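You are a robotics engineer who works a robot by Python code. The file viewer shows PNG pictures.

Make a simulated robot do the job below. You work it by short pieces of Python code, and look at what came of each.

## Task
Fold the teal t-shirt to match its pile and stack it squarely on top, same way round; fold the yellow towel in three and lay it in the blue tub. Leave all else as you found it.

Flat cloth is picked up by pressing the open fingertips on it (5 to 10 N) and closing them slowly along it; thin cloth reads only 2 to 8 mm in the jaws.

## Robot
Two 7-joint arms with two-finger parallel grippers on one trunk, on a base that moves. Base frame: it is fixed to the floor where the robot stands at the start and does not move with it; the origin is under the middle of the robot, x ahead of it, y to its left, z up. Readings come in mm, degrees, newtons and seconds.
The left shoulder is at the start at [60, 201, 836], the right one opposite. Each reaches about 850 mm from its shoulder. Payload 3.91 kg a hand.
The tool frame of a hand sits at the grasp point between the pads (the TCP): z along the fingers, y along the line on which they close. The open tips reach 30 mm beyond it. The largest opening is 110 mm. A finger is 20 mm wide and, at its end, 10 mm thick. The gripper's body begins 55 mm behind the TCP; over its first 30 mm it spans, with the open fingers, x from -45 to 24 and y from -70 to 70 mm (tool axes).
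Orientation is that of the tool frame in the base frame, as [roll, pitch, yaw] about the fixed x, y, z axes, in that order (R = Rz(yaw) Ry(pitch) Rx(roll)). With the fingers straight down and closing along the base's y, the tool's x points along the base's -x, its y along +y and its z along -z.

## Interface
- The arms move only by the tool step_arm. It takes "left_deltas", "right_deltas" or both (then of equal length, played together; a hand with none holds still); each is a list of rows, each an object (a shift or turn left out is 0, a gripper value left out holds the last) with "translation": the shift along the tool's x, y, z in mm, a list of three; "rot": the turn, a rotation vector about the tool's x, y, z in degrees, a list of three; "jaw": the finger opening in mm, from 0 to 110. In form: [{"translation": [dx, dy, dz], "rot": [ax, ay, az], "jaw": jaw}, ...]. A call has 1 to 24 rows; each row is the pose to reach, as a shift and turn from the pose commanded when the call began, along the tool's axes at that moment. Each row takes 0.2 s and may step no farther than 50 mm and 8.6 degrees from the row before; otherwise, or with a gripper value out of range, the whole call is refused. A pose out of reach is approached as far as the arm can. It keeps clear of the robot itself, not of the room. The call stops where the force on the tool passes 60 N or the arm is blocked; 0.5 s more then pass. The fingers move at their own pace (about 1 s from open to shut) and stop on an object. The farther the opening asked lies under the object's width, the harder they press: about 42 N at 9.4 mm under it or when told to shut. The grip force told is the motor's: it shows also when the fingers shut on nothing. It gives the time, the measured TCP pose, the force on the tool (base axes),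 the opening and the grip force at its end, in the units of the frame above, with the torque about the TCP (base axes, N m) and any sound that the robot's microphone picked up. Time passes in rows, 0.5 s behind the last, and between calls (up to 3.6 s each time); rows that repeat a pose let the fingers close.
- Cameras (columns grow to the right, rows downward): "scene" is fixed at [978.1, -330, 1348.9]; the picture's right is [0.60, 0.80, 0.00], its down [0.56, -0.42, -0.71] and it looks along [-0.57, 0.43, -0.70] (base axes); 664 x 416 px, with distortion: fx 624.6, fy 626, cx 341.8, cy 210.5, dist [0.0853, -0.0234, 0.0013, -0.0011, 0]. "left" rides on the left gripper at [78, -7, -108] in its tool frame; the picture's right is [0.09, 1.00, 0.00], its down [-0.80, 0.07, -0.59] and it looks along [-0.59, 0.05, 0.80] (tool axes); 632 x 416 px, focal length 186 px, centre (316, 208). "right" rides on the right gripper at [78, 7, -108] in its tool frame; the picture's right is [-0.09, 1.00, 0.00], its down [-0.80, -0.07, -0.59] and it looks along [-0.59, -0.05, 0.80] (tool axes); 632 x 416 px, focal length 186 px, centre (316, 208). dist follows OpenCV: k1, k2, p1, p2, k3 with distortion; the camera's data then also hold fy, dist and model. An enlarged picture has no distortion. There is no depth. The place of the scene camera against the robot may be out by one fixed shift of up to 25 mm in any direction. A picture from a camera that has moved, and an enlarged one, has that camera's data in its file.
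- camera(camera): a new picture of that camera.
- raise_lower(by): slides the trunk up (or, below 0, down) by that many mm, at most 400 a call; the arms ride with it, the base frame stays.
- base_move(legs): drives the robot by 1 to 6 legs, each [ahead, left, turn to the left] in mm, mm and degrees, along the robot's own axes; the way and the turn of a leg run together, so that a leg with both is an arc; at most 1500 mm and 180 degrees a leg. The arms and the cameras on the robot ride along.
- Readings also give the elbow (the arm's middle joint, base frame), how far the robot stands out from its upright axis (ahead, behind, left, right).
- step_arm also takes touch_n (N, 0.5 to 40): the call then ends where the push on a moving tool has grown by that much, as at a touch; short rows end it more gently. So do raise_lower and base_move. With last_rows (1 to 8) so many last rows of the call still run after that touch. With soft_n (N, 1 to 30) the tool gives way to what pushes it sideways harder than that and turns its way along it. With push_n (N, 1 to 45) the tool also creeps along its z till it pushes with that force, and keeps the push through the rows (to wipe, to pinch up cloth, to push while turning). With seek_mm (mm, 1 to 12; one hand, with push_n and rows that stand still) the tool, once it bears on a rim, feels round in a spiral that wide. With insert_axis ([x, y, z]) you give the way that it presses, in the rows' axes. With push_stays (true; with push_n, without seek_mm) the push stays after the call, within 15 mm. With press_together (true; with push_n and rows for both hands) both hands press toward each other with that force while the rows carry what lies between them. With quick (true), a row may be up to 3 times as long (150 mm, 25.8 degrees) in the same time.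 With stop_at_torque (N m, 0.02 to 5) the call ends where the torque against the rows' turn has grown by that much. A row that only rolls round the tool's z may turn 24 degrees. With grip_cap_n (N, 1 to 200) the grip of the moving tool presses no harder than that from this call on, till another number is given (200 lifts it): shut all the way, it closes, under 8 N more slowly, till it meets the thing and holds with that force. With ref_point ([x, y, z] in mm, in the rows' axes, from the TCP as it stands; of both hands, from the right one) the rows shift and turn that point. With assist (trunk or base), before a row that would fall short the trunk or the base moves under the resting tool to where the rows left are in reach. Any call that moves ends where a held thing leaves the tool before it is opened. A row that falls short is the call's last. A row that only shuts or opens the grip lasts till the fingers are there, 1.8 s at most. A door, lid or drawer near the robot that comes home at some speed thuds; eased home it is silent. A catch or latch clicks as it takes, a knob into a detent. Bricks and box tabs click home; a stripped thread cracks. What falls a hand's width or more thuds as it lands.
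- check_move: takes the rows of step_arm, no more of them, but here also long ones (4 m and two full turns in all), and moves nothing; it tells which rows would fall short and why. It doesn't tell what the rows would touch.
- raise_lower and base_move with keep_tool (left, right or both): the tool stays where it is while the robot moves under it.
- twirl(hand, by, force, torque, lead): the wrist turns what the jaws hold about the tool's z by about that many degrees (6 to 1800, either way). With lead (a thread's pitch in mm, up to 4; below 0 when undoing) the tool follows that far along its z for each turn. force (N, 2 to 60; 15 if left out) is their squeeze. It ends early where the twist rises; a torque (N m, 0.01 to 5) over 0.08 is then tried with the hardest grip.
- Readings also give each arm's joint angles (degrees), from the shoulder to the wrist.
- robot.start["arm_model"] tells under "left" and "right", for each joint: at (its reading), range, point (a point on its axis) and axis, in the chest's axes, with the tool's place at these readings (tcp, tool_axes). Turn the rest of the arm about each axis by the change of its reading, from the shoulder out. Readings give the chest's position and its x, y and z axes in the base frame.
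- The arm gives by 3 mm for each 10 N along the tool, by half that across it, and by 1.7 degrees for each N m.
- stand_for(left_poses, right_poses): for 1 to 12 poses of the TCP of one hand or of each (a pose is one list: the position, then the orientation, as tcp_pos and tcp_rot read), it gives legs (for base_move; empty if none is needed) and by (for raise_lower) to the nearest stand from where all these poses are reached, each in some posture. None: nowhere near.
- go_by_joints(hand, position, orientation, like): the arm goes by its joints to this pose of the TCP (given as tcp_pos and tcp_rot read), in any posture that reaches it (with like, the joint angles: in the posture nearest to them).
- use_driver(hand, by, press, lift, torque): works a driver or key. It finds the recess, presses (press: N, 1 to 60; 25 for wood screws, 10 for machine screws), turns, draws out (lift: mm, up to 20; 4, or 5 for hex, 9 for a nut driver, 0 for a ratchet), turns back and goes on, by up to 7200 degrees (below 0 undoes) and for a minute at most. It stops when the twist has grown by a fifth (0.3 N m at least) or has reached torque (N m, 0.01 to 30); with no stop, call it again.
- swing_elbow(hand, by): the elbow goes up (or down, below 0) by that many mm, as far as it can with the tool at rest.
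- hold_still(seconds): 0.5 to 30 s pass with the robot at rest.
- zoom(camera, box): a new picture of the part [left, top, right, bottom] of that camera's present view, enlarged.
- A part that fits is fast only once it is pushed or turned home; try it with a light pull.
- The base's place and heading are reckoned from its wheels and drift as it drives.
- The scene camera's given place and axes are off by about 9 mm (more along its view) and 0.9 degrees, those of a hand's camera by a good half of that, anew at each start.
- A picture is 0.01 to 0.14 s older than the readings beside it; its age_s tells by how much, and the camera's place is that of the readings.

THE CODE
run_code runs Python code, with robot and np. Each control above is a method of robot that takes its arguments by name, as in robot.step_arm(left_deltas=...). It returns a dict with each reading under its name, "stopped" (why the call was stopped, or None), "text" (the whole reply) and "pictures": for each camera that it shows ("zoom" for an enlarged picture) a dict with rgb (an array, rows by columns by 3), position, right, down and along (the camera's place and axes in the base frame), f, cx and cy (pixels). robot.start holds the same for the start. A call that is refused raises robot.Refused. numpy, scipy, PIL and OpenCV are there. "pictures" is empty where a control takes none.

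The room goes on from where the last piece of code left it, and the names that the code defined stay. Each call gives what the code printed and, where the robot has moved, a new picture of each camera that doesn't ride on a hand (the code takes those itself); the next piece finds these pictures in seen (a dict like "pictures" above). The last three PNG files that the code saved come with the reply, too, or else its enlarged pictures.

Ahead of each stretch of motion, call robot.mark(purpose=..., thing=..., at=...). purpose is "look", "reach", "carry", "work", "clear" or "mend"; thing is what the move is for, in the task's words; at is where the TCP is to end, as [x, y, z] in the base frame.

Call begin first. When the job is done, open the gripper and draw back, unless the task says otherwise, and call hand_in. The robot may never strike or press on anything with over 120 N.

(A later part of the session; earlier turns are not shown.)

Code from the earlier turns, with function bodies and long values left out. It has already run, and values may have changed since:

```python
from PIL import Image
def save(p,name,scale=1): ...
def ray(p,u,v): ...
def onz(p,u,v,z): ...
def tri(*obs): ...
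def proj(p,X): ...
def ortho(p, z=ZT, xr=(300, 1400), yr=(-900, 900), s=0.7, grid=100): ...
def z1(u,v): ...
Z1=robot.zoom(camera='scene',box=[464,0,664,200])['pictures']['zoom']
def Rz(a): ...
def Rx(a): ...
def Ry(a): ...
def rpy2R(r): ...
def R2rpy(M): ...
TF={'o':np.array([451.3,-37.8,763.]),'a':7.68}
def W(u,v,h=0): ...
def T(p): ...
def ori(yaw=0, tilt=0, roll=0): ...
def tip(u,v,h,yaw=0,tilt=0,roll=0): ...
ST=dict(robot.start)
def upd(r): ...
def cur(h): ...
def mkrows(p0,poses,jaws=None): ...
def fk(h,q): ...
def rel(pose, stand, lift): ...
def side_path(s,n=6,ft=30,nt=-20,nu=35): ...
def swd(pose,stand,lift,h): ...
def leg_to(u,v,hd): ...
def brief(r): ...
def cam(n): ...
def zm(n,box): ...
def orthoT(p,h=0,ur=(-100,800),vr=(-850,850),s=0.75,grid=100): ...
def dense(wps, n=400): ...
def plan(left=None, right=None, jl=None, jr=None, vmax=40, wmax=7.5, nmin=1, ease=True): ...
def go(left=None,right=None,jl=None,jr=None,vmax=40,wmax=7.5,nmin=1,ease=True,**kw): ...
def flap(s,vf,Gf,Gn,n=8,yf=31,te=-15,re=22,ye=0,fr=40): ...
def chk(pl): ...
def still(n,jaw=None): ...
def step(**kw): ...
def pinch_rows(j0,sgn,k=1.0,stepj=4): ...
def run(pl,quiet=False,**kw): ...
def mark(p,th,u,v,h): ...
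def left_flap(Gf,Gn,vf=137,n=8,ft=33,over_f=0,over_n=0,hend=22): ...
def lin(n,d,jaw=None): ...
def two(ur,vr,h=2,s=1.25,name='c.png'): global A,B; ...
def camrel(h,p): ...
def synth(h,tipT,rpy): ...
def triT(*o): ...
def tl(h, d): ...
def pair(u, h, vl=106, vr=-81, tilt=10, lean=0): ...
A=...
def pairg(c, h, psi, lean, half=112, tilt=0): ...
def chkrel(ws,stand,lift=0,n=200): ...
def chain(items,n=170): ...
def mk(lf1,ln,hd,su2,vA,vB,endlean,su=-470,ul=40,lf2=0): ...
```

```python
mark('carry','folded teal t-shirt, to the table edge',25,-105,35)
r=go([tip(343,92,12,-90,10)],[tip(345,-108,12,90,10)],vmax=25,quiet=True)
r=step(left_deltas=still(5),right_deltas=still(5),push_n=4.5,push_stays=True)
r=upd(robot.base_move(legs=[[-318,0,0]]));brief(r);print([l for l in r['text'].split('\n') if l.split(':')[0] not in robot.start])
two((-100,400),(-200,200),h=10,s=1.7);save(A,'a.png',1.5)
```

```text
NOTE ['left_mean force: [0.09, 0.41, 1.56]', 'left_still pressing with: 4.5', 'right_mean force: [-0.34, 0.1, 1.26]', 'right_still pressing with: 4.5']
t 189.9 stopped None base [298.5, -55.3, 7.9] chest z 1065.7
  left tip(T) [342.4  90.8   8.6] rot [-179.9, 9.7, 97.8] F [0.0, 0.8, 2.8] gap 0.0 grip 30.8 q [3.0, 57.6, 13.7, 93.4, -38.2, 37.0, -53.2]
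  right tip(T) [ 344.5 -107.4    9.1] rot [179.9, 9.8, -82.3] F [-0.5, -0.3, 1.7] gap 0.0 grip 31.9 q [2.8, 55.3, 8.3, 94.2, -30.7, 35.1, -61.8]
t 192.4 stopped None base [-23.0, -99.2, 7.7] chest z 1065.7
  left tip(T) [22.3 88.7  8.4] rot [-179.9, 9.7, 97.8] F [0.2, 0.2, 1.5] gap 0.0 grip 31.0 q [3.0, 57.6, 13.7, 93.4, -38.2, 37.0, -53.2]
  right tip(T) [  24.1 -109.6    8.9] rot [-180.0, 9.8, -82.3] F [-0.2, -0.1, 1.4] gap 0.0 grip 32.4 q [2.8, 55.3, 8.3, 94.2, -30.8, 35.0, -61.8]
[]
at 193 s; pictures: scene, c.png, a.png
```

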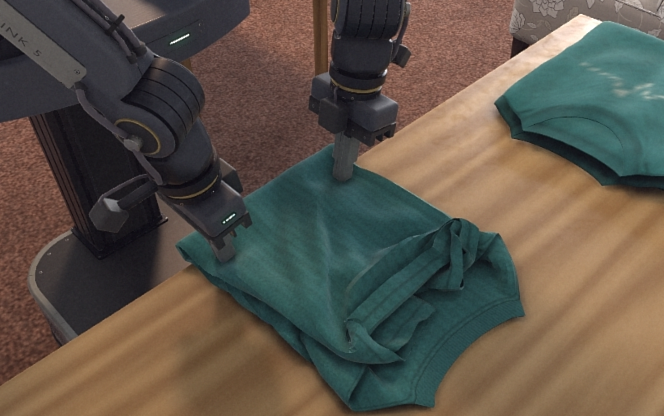

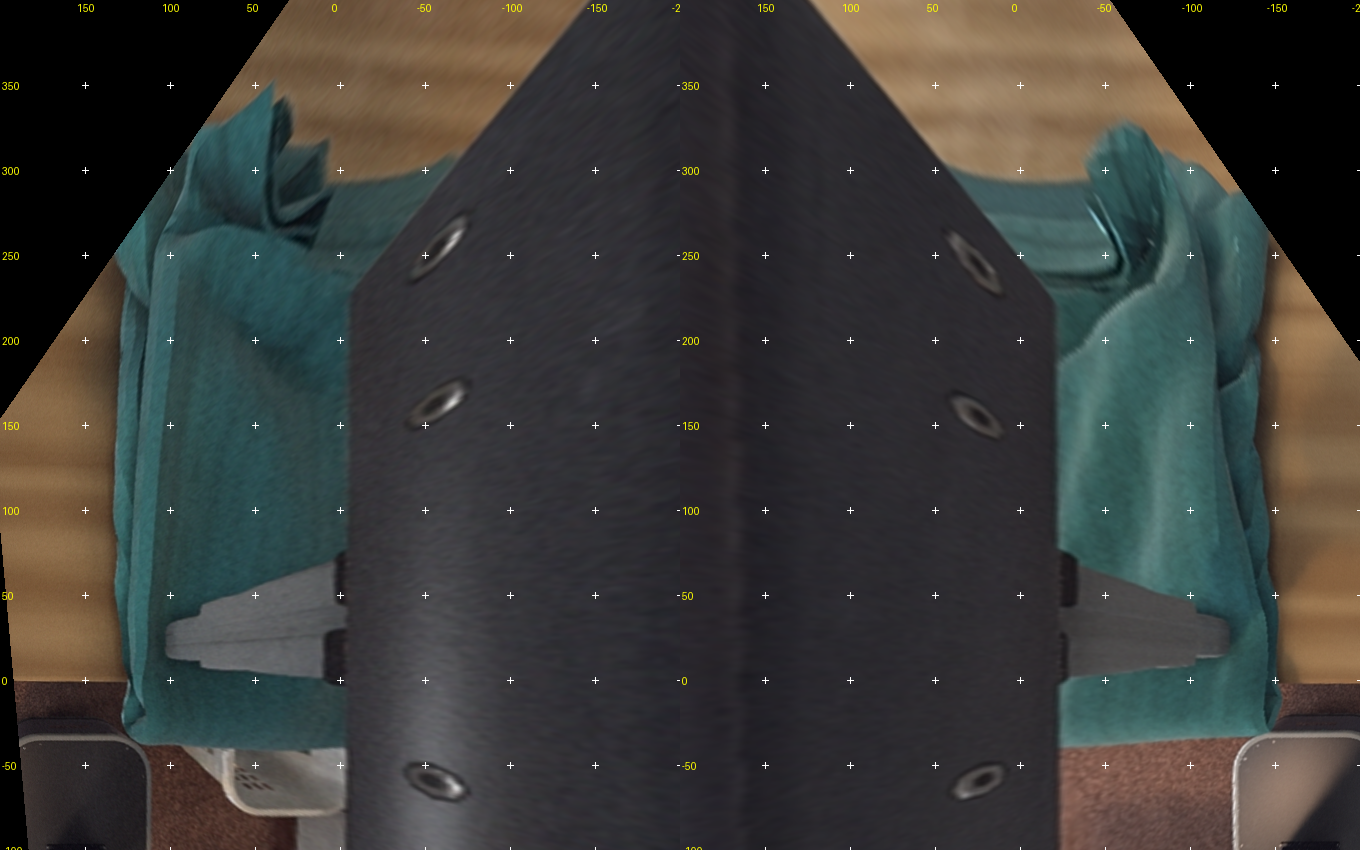

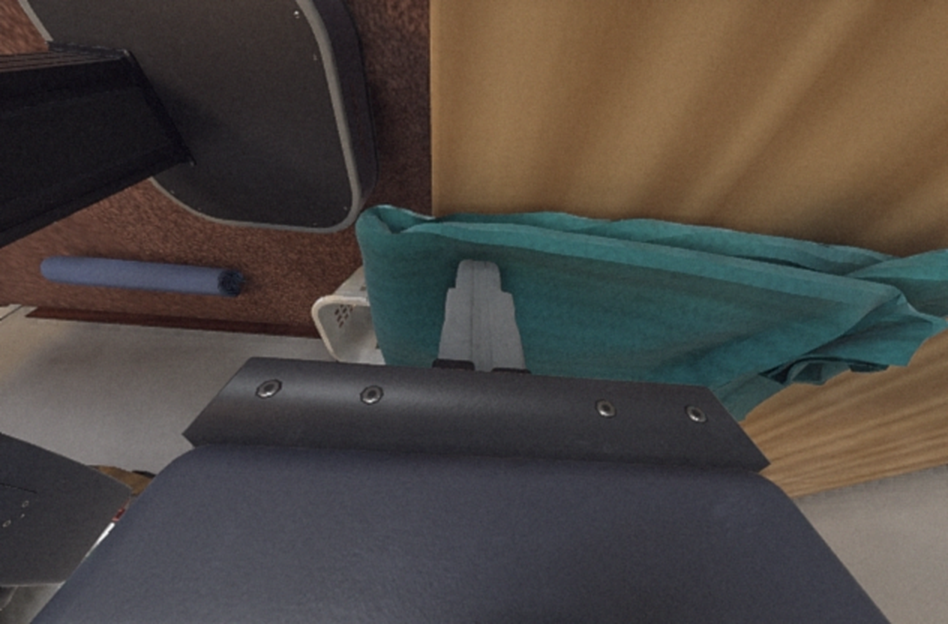

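```python
mark('reach','folded teal t-shirt, overhanging fold',-32,-126,25)
def gop(ws,jl=None,jr=None,check=True,**kw):
    pk={k:kw.pop(k) for k in('vmax','wmax','nmin') if k in kw}
    pl=plan([a for a,b in ws],[b for a,b in ws],jl=jl,jr=jr,**pk)
    if check:
        t=chk(pl)
        if not t.startswith('every'): print('NOT RUN',t);return None
    return run(pl,**kw)
r=gop([pairg((20,-13),70,0,5,102,10),pairg((0,-13),165,0,20,135,5)],jl=[0,60],jr=[0,60],quiet=True)
r=upd(robot.raise_lower(by=-100))
x,y,h=ST['robot x, y, heading'];s1=(*T([x,y,0])[:2],h-TF['a']);print(s1)
A_=(-215,110,58);B_=(-215,345,58)
a=[pairg((-18,-13),60,0,42,165),pairg((-25,-13),22,0,65,160),pairg((-6,-13),12,0,65,113),pairg((20,-13),130,0,50,113),pairg((40,-13),280,0,35,113),pairg((40,-30),320,5,25,113)]
b=[pairg((210,305),420,90,20,113),pairg((210,315),345,90,15,113),pairg((210,490),180,90,-10,113)]
c=[pairg((210,490),180,90,-10,113),pairg((210,672),56,90,-35,113),pairg((210,700),95,90,-35,113)]
t=chain([(w,s1,0) for w in a]+[(w,A_,100) for w in b]+[(w,B_,100) for w in c]);print(t)
if t.startswith('every'):
    r=gop(a[:2],jl=80,jr=80)
    A=cam('left');B=cam('right');save(A,'a.png',1.5);save(B,'b.png',1.5)
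```

```text
(np.float64(-478.35010088616525), np.float64(2.5497023739202347), 0.020000000000000462)
every row is in reach
t 199.3 stopped None base [-23.2, -99.2, 7.7] chest z 965.8
  left tip(T) [-24.7 147.   21.7] rot [115.0, 0.1, 97.7] F [0.0, -0.7, 0.9] gap 80.5 grip 0.0 q [-10.9, 53.4, -2.3, 144.0, -163.8, 82.8, 75.3]
  right tip(T) [ -24.9 -172.6   21.1] rot [-114.7, 0.0, -82.6] F [-0.5, -0.3, 0.2] gap 79.9 grip 0.0 q [-53.0, 77.9, -53.0, 145.4, 6.9, -75.4, -49.1]
at 199 s; pictures: scene, a.png, b.png
```

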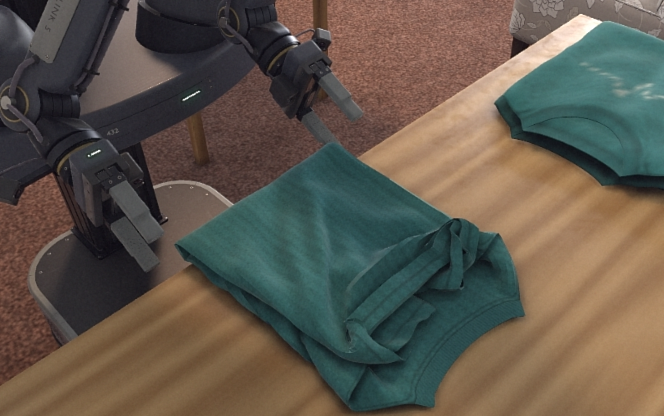

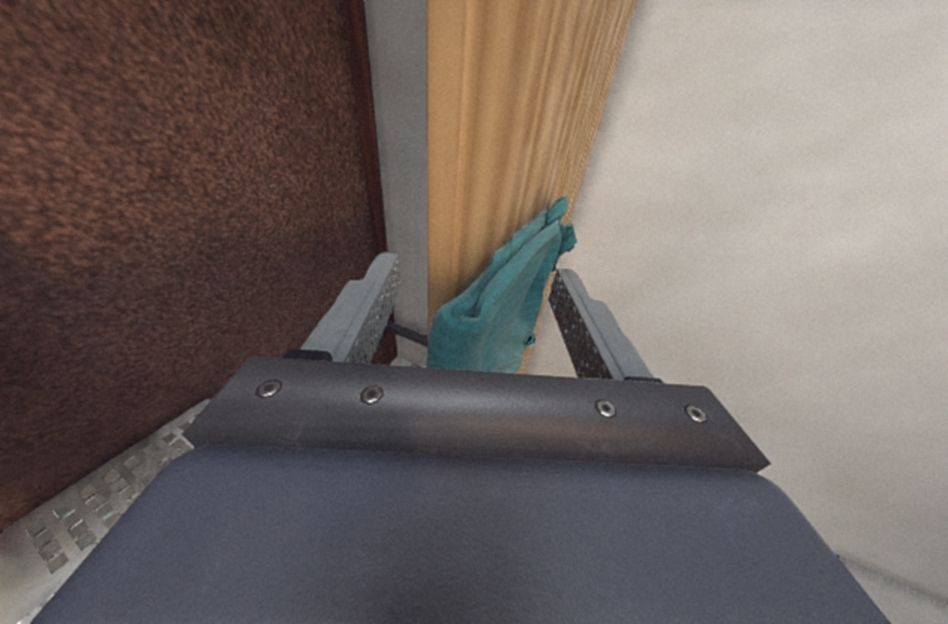

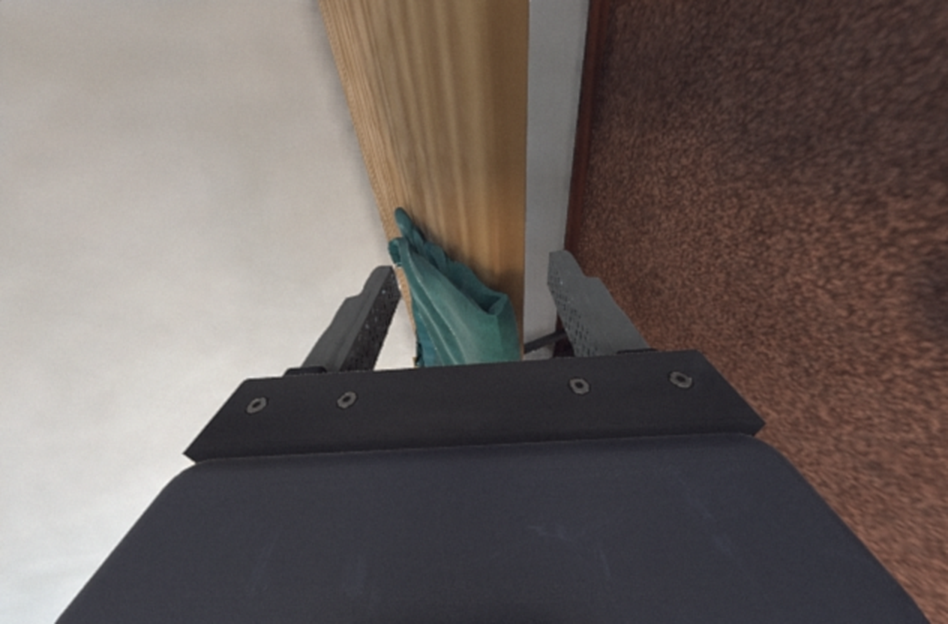

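```python
a=[pairg((-12,-13),12,0,65,150),pairg((-5,-13),12,0,65,114),pairg((20,-13),130,0,50,114),pairg((40,-13),280,0,35,114),pairg((40,-30),320,5,25,114)]
t=chain([(w,s1,0) for w in a]+[(w,A_,100) for w in b]+[(w,B_,100) for w in c]);print(t)
if t.startswith('every'):
    r=gop(a[:2],jl=80,jr=80,vmax=20,quiet=True)
    save(zm('left',[216,120,416,260]),'a.png');
    js=[{'jaw':j} for j in (60,40,24,14,0,0,0)]
    r=step(left_deltas=js,right_deltas=js)
    save(zm('left',[216,120,416,260]),'b.png');save(zm('right',[216,120,416,260]),'c.png')
```

```text
every row is in reach
NOTE ['left_mean force: [0.04, -0.72, 0.86]', 'right_mean force: [-0.54, -0.39, 0.12]']
t 217.6 stopped None base [-23.1, -99.2, 7.7] chest z 966.1
  left tip(T) [ -5.4 101.1  11.7] rot [115.3, 0.1, 97.7] F [0.2, -0.7, 1.1] gap 7.8 grip 22.8 q [-16.7, 57.6, 2.0, 137.0, -154.6, 80.2, 73.2]
  right tip(T) [  -4.7 -126.7   11.6] rot [-115.2, 0.4, -82.1] F [-0.2, -0.2, 0.0] gap 7.3 grip 36.4 q [-59.8, 77.5, -48.5, 139.5, 14.0, -64.3, -51.4]
at 218 s; pictures: scene, a.png, b.png, c.png
```

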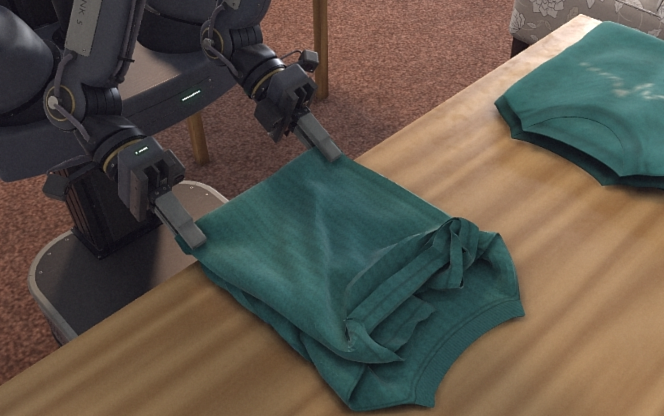

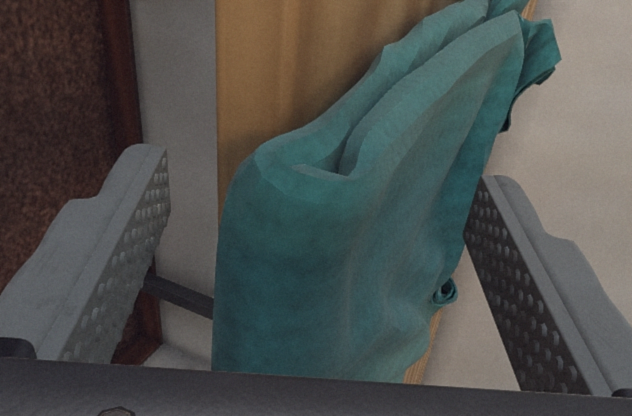

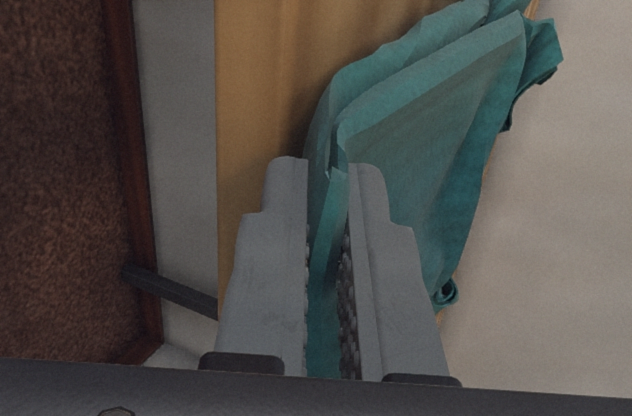

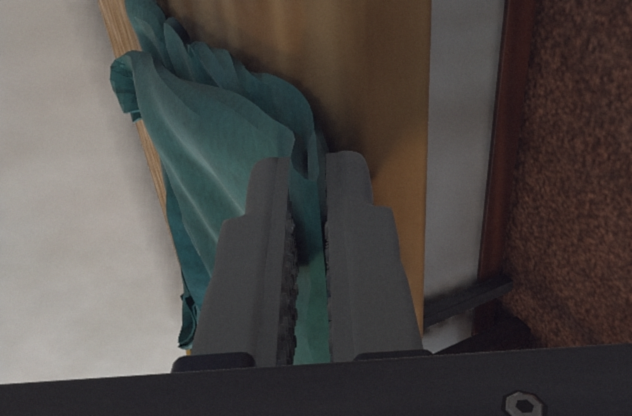

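```python
mark('carry','folded teal t-shirt',322,305,450)
a=[pairg((20,-13),110,0,52,114),pairg((55,-13),230,0,40,114),pairg((70,-20),320,3,28,114)]
b=[pairg((210,305),420,90,20,114),pairg((210,315),345,90,15,114),pairg((210,490),180,90,-10,114)]
c=[pairg((210,490),180,90,-10,114),pairg((210,672),56,90,-35,114),pairg((210,700),95,90,-35,114)]
t=chain([(w,s1,0) for w in a]+[(w,A_,100) for w in b]+[(w,B_,100) for w in c]);print(t)
if t.startswith('every'):
    r=gop(a,jl=0,jr=0,vmax=28,wmax=5)
    if r and not r['stopped']:
        r=upd(robot.raise_lower(by=100));brief(r)
        A=cam('left');B=cam('right');save(A,'a.png',1.5);save(B,'b.png',1.5)
```

```text
every row is in reach
t 221.0 stopped None base [-23.2, -99.2, 7.7] chest z 965.8
  left tip(T) [ 62.3  93.4 320.8] rot [151.6, 0.0, 100.3] F [-0.3, -0.3, -0.3] gap 7.6 grip 22.3 q [-22.8, 20.7, 12.0, 79.1, -39.0, 70.1, -48.9]
  right tip(T) [  76.  -132.8  320. ] rot [-152.1, -0.2, -79.5] F [-0.5, 0.1, -0.9] gap 7.3 grip 35.5 q [-60.5, 24.8, -53.5, 78.8, -3.6, 61.3, -82.7]
t 222.8 stopped None base [-23.1, -99.2, 7.7] chest z 1066.1
  left tip(T) [ 63.1  92.9 419.5] rot [151.5, 0.0, 100.4] F [-0.2, -0.3, -0.2] gap 7.6 grip 22.5 q [-23.2, 20.8, 11.4, 79.3, -39.0, 69.8, -48.7]
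  right tip(T) [  76.3 -132.9  419.1] rot [-152.0, -0.2, -79.5] F [-0.2, 0.1, -0.6] gap 7.3 grip 35.4 q [-60.7, 24.9, -53.8, 79.1, -3.5, 60.9, -82.7]
at 223 s; pictures: scene, a.png, b.png
```

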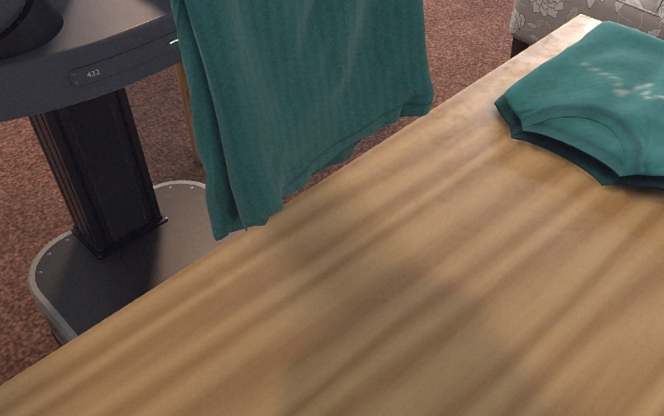

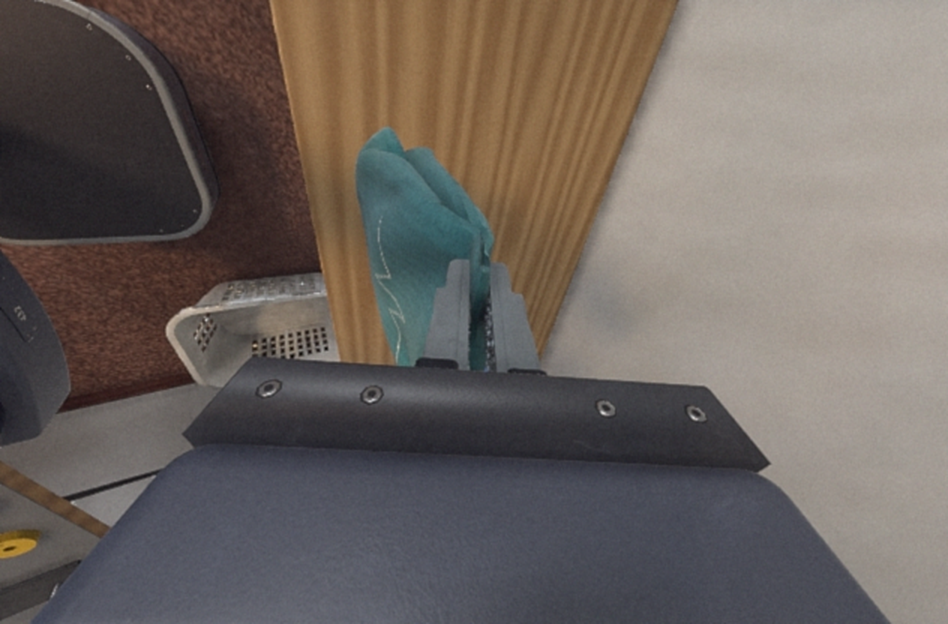

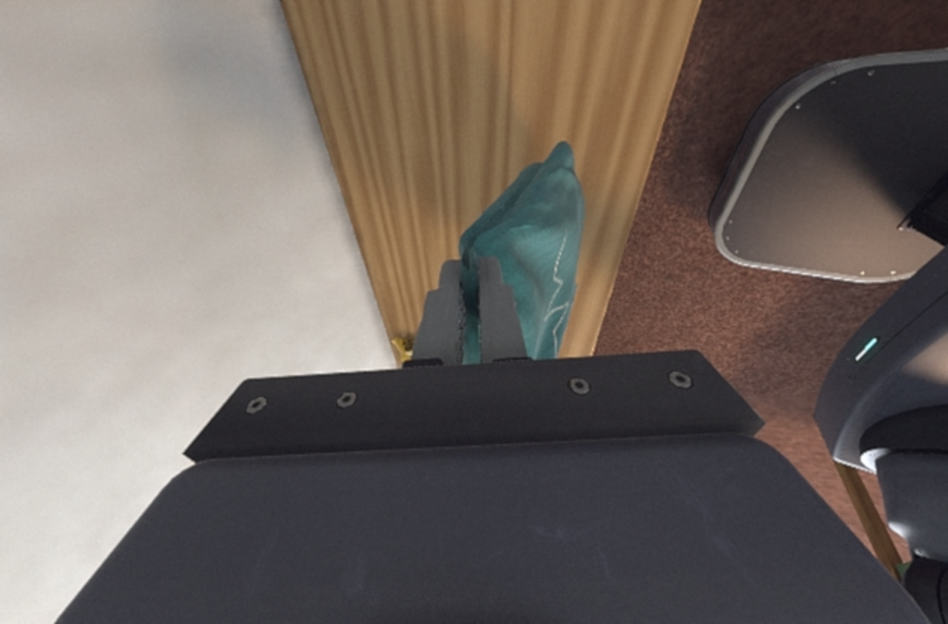

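```python
Zs=zm('scene',[170,40,470,260]);save(Zs,'a.png',2)
def onu(p,px,py,u):
    o,d=ray(p,px,py);o=T(o);d=Rz(-TF['a'])@d;return (o+d*(u-o[0])/d[0]).round()
Sx=cam('scene')
for px in ((216,240),(250,228),(283,200),(340,165),(400,120),(430,112)): print(px,[onu(Sx,*px,u) for u in (70,90)])
```

```text
(216, 240) [array([  70., -139.,  101.]), array([  90., -150.,  124.])]
(250, 228) [array([ 70., -95.,  87.]), array([  90., -108.,  111.])]
(283, 200) [array([ 70., -47.,  97.]), array([ 90., -62., 121.])]
(340, 165) [array([70., 44., 95.]), array([ 90.,  24., 119.])]
(400, 120) [array([ 70., 152., 106.]), array([ 90., 127., 130.])]
(430, 112) [array([ 70., 214.,  87.]), array([ 90., 187., 111.])]
at 223 s; pictures: a.png
```

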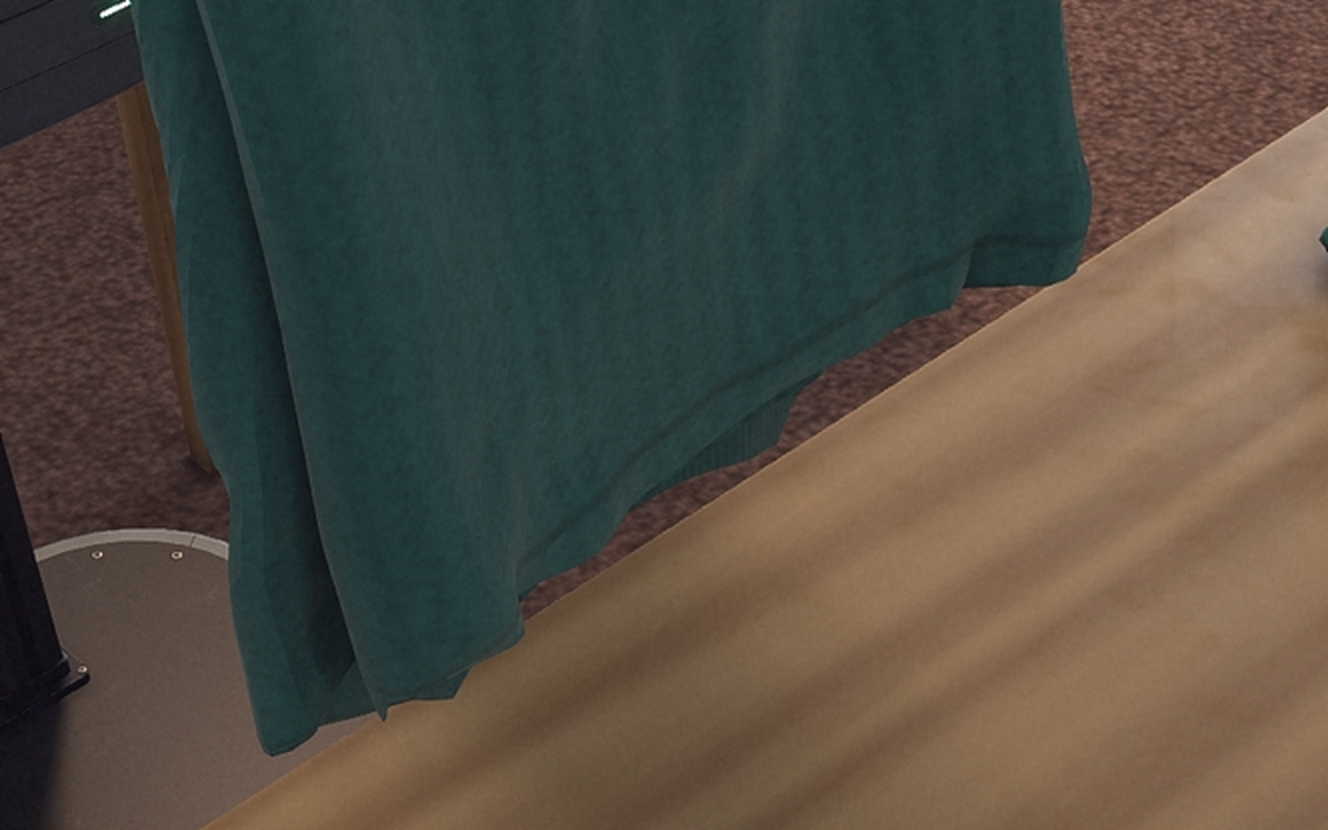

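```python
x,y,h=ST['robot x, y, heading'];s1=(*T([x,y,0])[:2],h-TF['a'])
t=chain([(w,A_,0) for w in b]+[(w,B_,0) for w in c]);print(t)
if t.startswith('every'):
    w=pairg((210,290),420,90,20,114)
    r=gop([(rel(w[0],A_,0),rel(w[1],A_,0))],jl=0,jr=0,vmax=30,wmax=5,quiet=True)
    if r and not r['stopped']:
        r=upd(robot.base_move(legs=[leg_to(*A_)]));brief(r)
        x,y,h=ST['robot x, y, heading'];print(T([x,y,0]),h-TF['a'])
        two((-30,450),(100,800),h=38,s=1.05);save(A,'a.png',1.5);save(B,'b.png',1.5)
```

```text
every row is in reach
t 230.5 stopped None base [225.1, 48.4, 65.8] chest z 1065.9
  left tip(T) [ 97.8 292.2 421.2] rot [160.0, -0.4, -172.0] F [-0.1, -0.4, 0.0] gap 7.3 grip 22.0 q [-63.1, 44.1, 13.7, 58.9, -34.3, 103.1, 13.9]
  right tip(T) [324.5 291.4 420.6] rot [-160.2, -0.1, 7.8] F [-0.5, -0.5, -0.9] gap 7.0 grip 34.4 q [-41.3, 1.2, -56.1, 80.0, -3.5, 80.6, -139.5]
[-212.65117518  115.65620474 -763.        ] 58.12
at 231 s; pictures: scene, c.png, a.png, b.png
```

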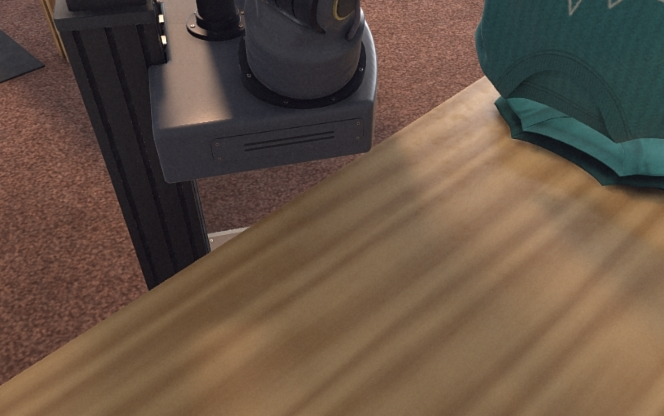

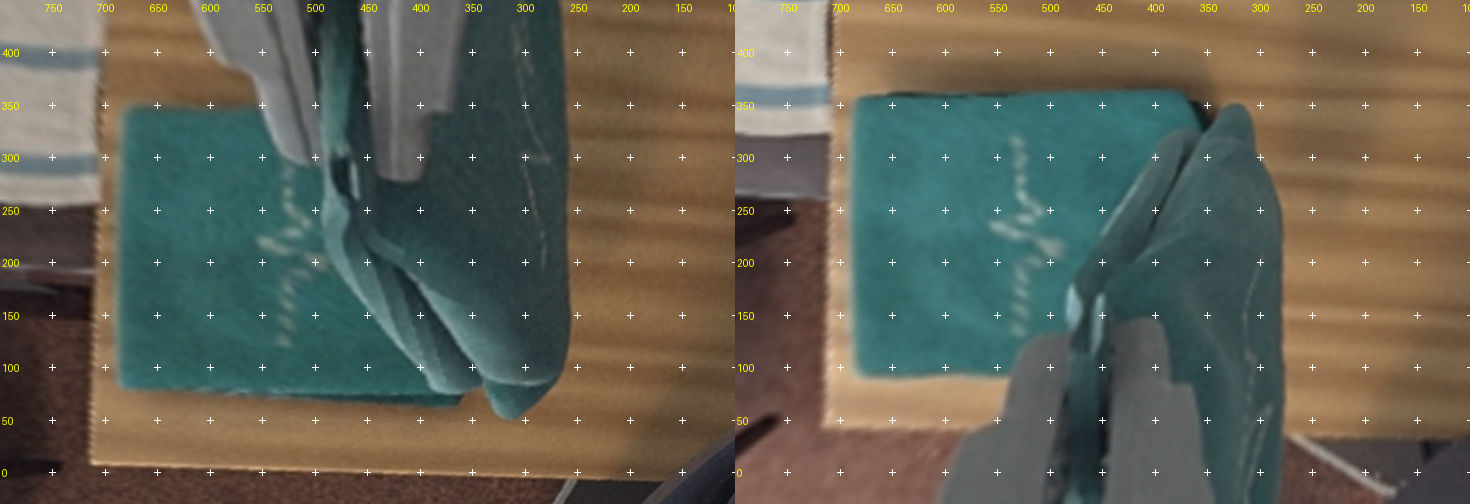

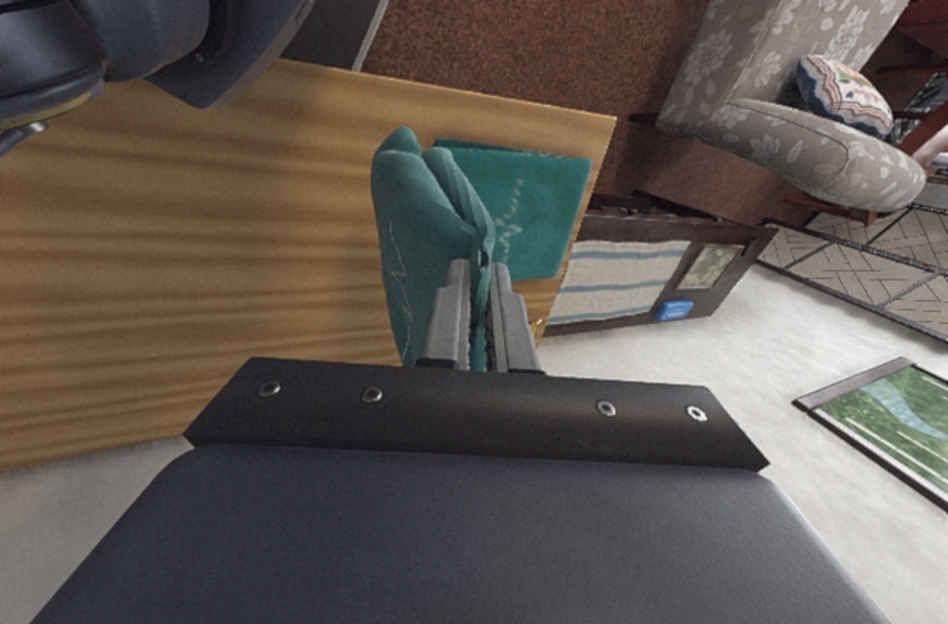

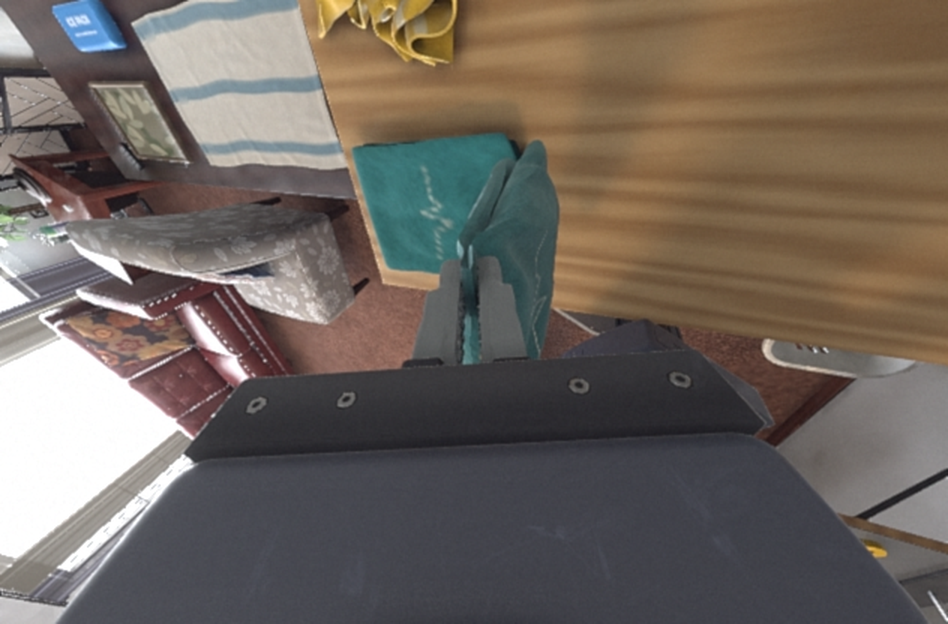

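```python
def rereg(p_now,p_true,da):
    w=W(*p_now);TF['a']+=da;TF['o']=TF['o']+(w-W(*p_true))
rereg((218.3,687),(208.5,702),-0.9)
x,y,h=ST['robot x, y, heading'];sA=(*T([x,y,0])[:2],h-TF['a']);print(sA,TF)
B_=(-220,360,58)
b=[pairg((211,308),385,90,17,114),pairg((211,322),342,90,12,114),pairg((211,400),265,90,2,114),pairg((211,485),182,90,-10,114)]
c=[pairg((211,485),182,90,-10,114),pairg((210,669),58,90,-35,114),pairg((210,700),95,90,-35,114)]
t=chain([(w,sA,0) for w in b]+[(w,B_,0) for w in c]);print(t)
if t.startswith('every'):
    mark('carry','folded teal t-shirt, onto its pile',324,685,85)
    r=gop(b,jl=0,jr=0,vmax=22,wmax=5)
    two((-30,450),(200,800),h=45,s=1.2);save(zm('scene',[464,0,664,220]),'a.png',1.5)
```

```text
(np.float64(-213.423731515258), np.float64(123.95760315312907), 59.019999999999996) {'o': array([451.6653183 , -49.49449983, 763.        ]), 'a': 6.779999999999999}
every row is in reach
t 236.7 stopped None base [225.1, 48.4, 65.8] chest z 1066.5
  left tip(T) [ 96.7 484.7 182.1] rot [-170.1, 0.0, -173.4] F [-0.5, 0.0, -0.8] gap 7.3 grip 21.7 q [-23.8, 54.6, 15.7, 72.7, -21.2, 71.0, -13.0]
  right tip(T) [324.1 484.8 181.7] rot [170.2, 0.3, 6.8] F [-0.4, -0.9, -0.3] gap 7.0 grip 33.3 q [-19.0, 57.6, -47.4, 57.0, 12.6, 80.1, -134.5]
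at 237 s; pictures: scene, c.png, a.png
```

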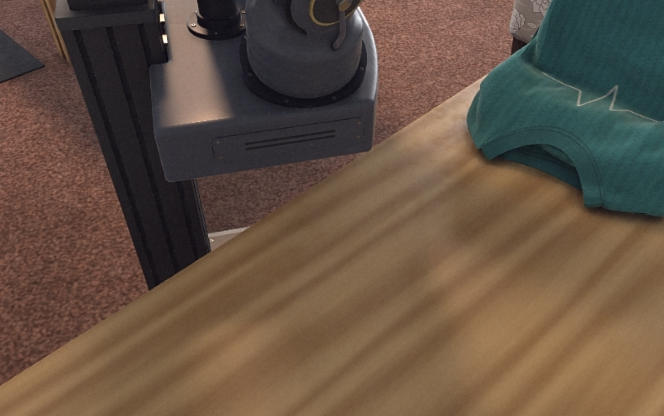

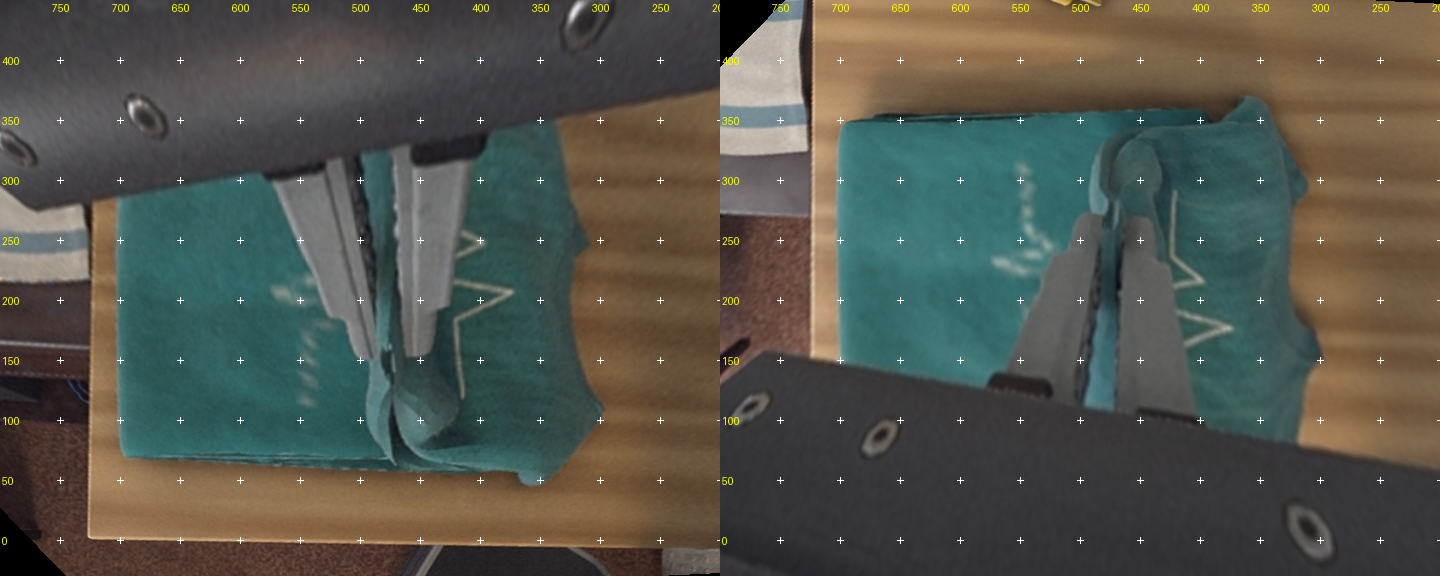

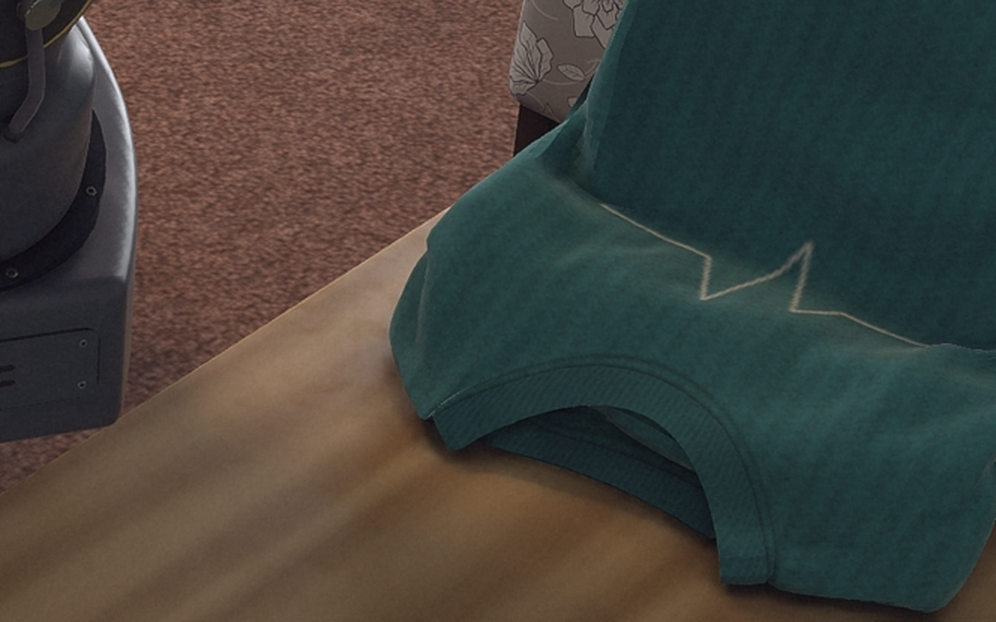

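```python
r=upd(robot.base_move(legs=[leg_to(*B_)],keep_tool='both'));brief(r);print([l for l in r['text'].split('\n') if l.split(':')[0] not in robot.start])
x,y,h=ST['robot x, y, heading'];print(T([x,y,0]),h-TF['a'])
two((-30,450),(200,800),h=40,s=1.4)
```

```text
t 242.6 stopped None base [188.7, 280.4, 64.9] chest z 1065.7
  left tip(T) [ 96.4 483.3 182.2] rot [-170.0, 0.1, -173.4] F [-0.5, 0.2, -1.0] gap 7.3 grip 21.4 q [-45.9, 52.8, 18.4, 88.3, -17.2, 58.9, 13.9]
  right tip(T) [324.4 483.6 181.8] rot [170.0, 0.2, 6.8] F [-0.4, -0.7, -0.5] gap 7.0 grip 33.8 q [-23.9, 30.8, -58.2, 99.4, -0.5, 58.3, -149.2]
[]
[-222.17987287  358.63246331 -763.        ] 58.120000000000005
at 243 s; pictures: scene, c.png
```

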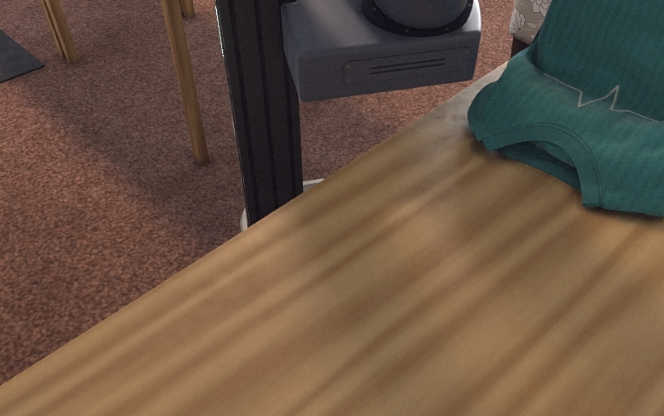

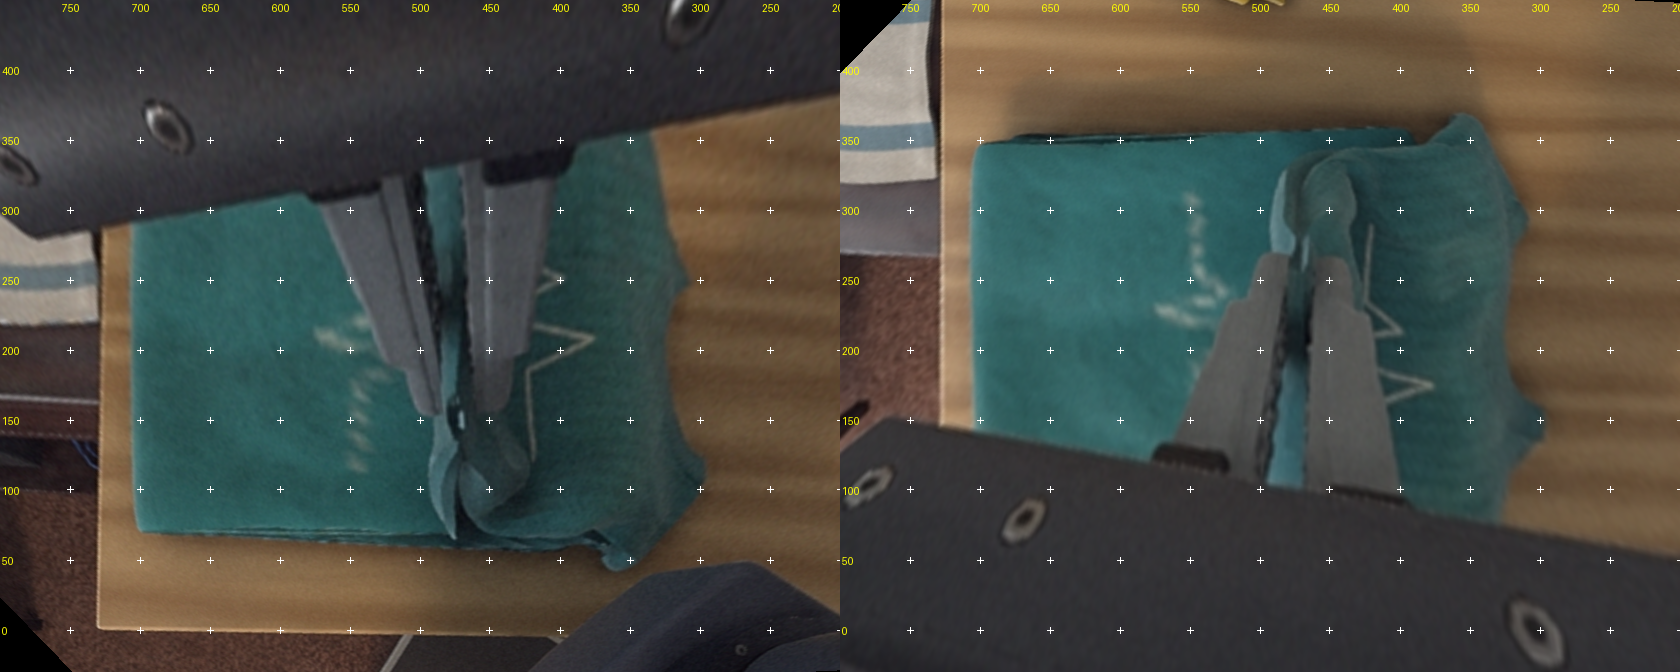

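```python
c=[pairg((210,545),160,90,-17,114),pairg((210,610),115,90,-27,114),pairg((210,660),72,90,-37,114)]
r=gop(c,jl=0,jr=0,vmax=18,wmax=5)
two((-30,450),(250,800),h=48,s=1.5);Zs=zm('scene',[464,0,664,200]);save(Zs,'a.png',1.5)
Image.fromarray(((Zs['rgb'].astype(float)+Z1['rgb'])/2).astype(np.uint8)).resize((996,622)).save('b.png')
```

```text
t 246.6 stopped None base [188.7, 280.3, 64.9] chest z 1065.4
  left tip(T) [ 96.1 660.4  72.3] rot [-143.1, 0.1, -173.2] F [-0.7, -0.1, -1.5] gap 7.3 grip 21.7 q [-10.7, 72.4, 23.1, 68.7, -9.6, 69.3, -23.5]
  right tip(T) [325.1 660.2  72.1] rot [143.3, -0.2, 6.6] F [-0.6, -1.0, -0.3] gap 6.8 grip 33.4 q [-11.5, 78.1, -46.9, 43.8, 3.2, 93.0, -129.9]
at 248 s; pictures: scene, c.png, a.png, b.png
```

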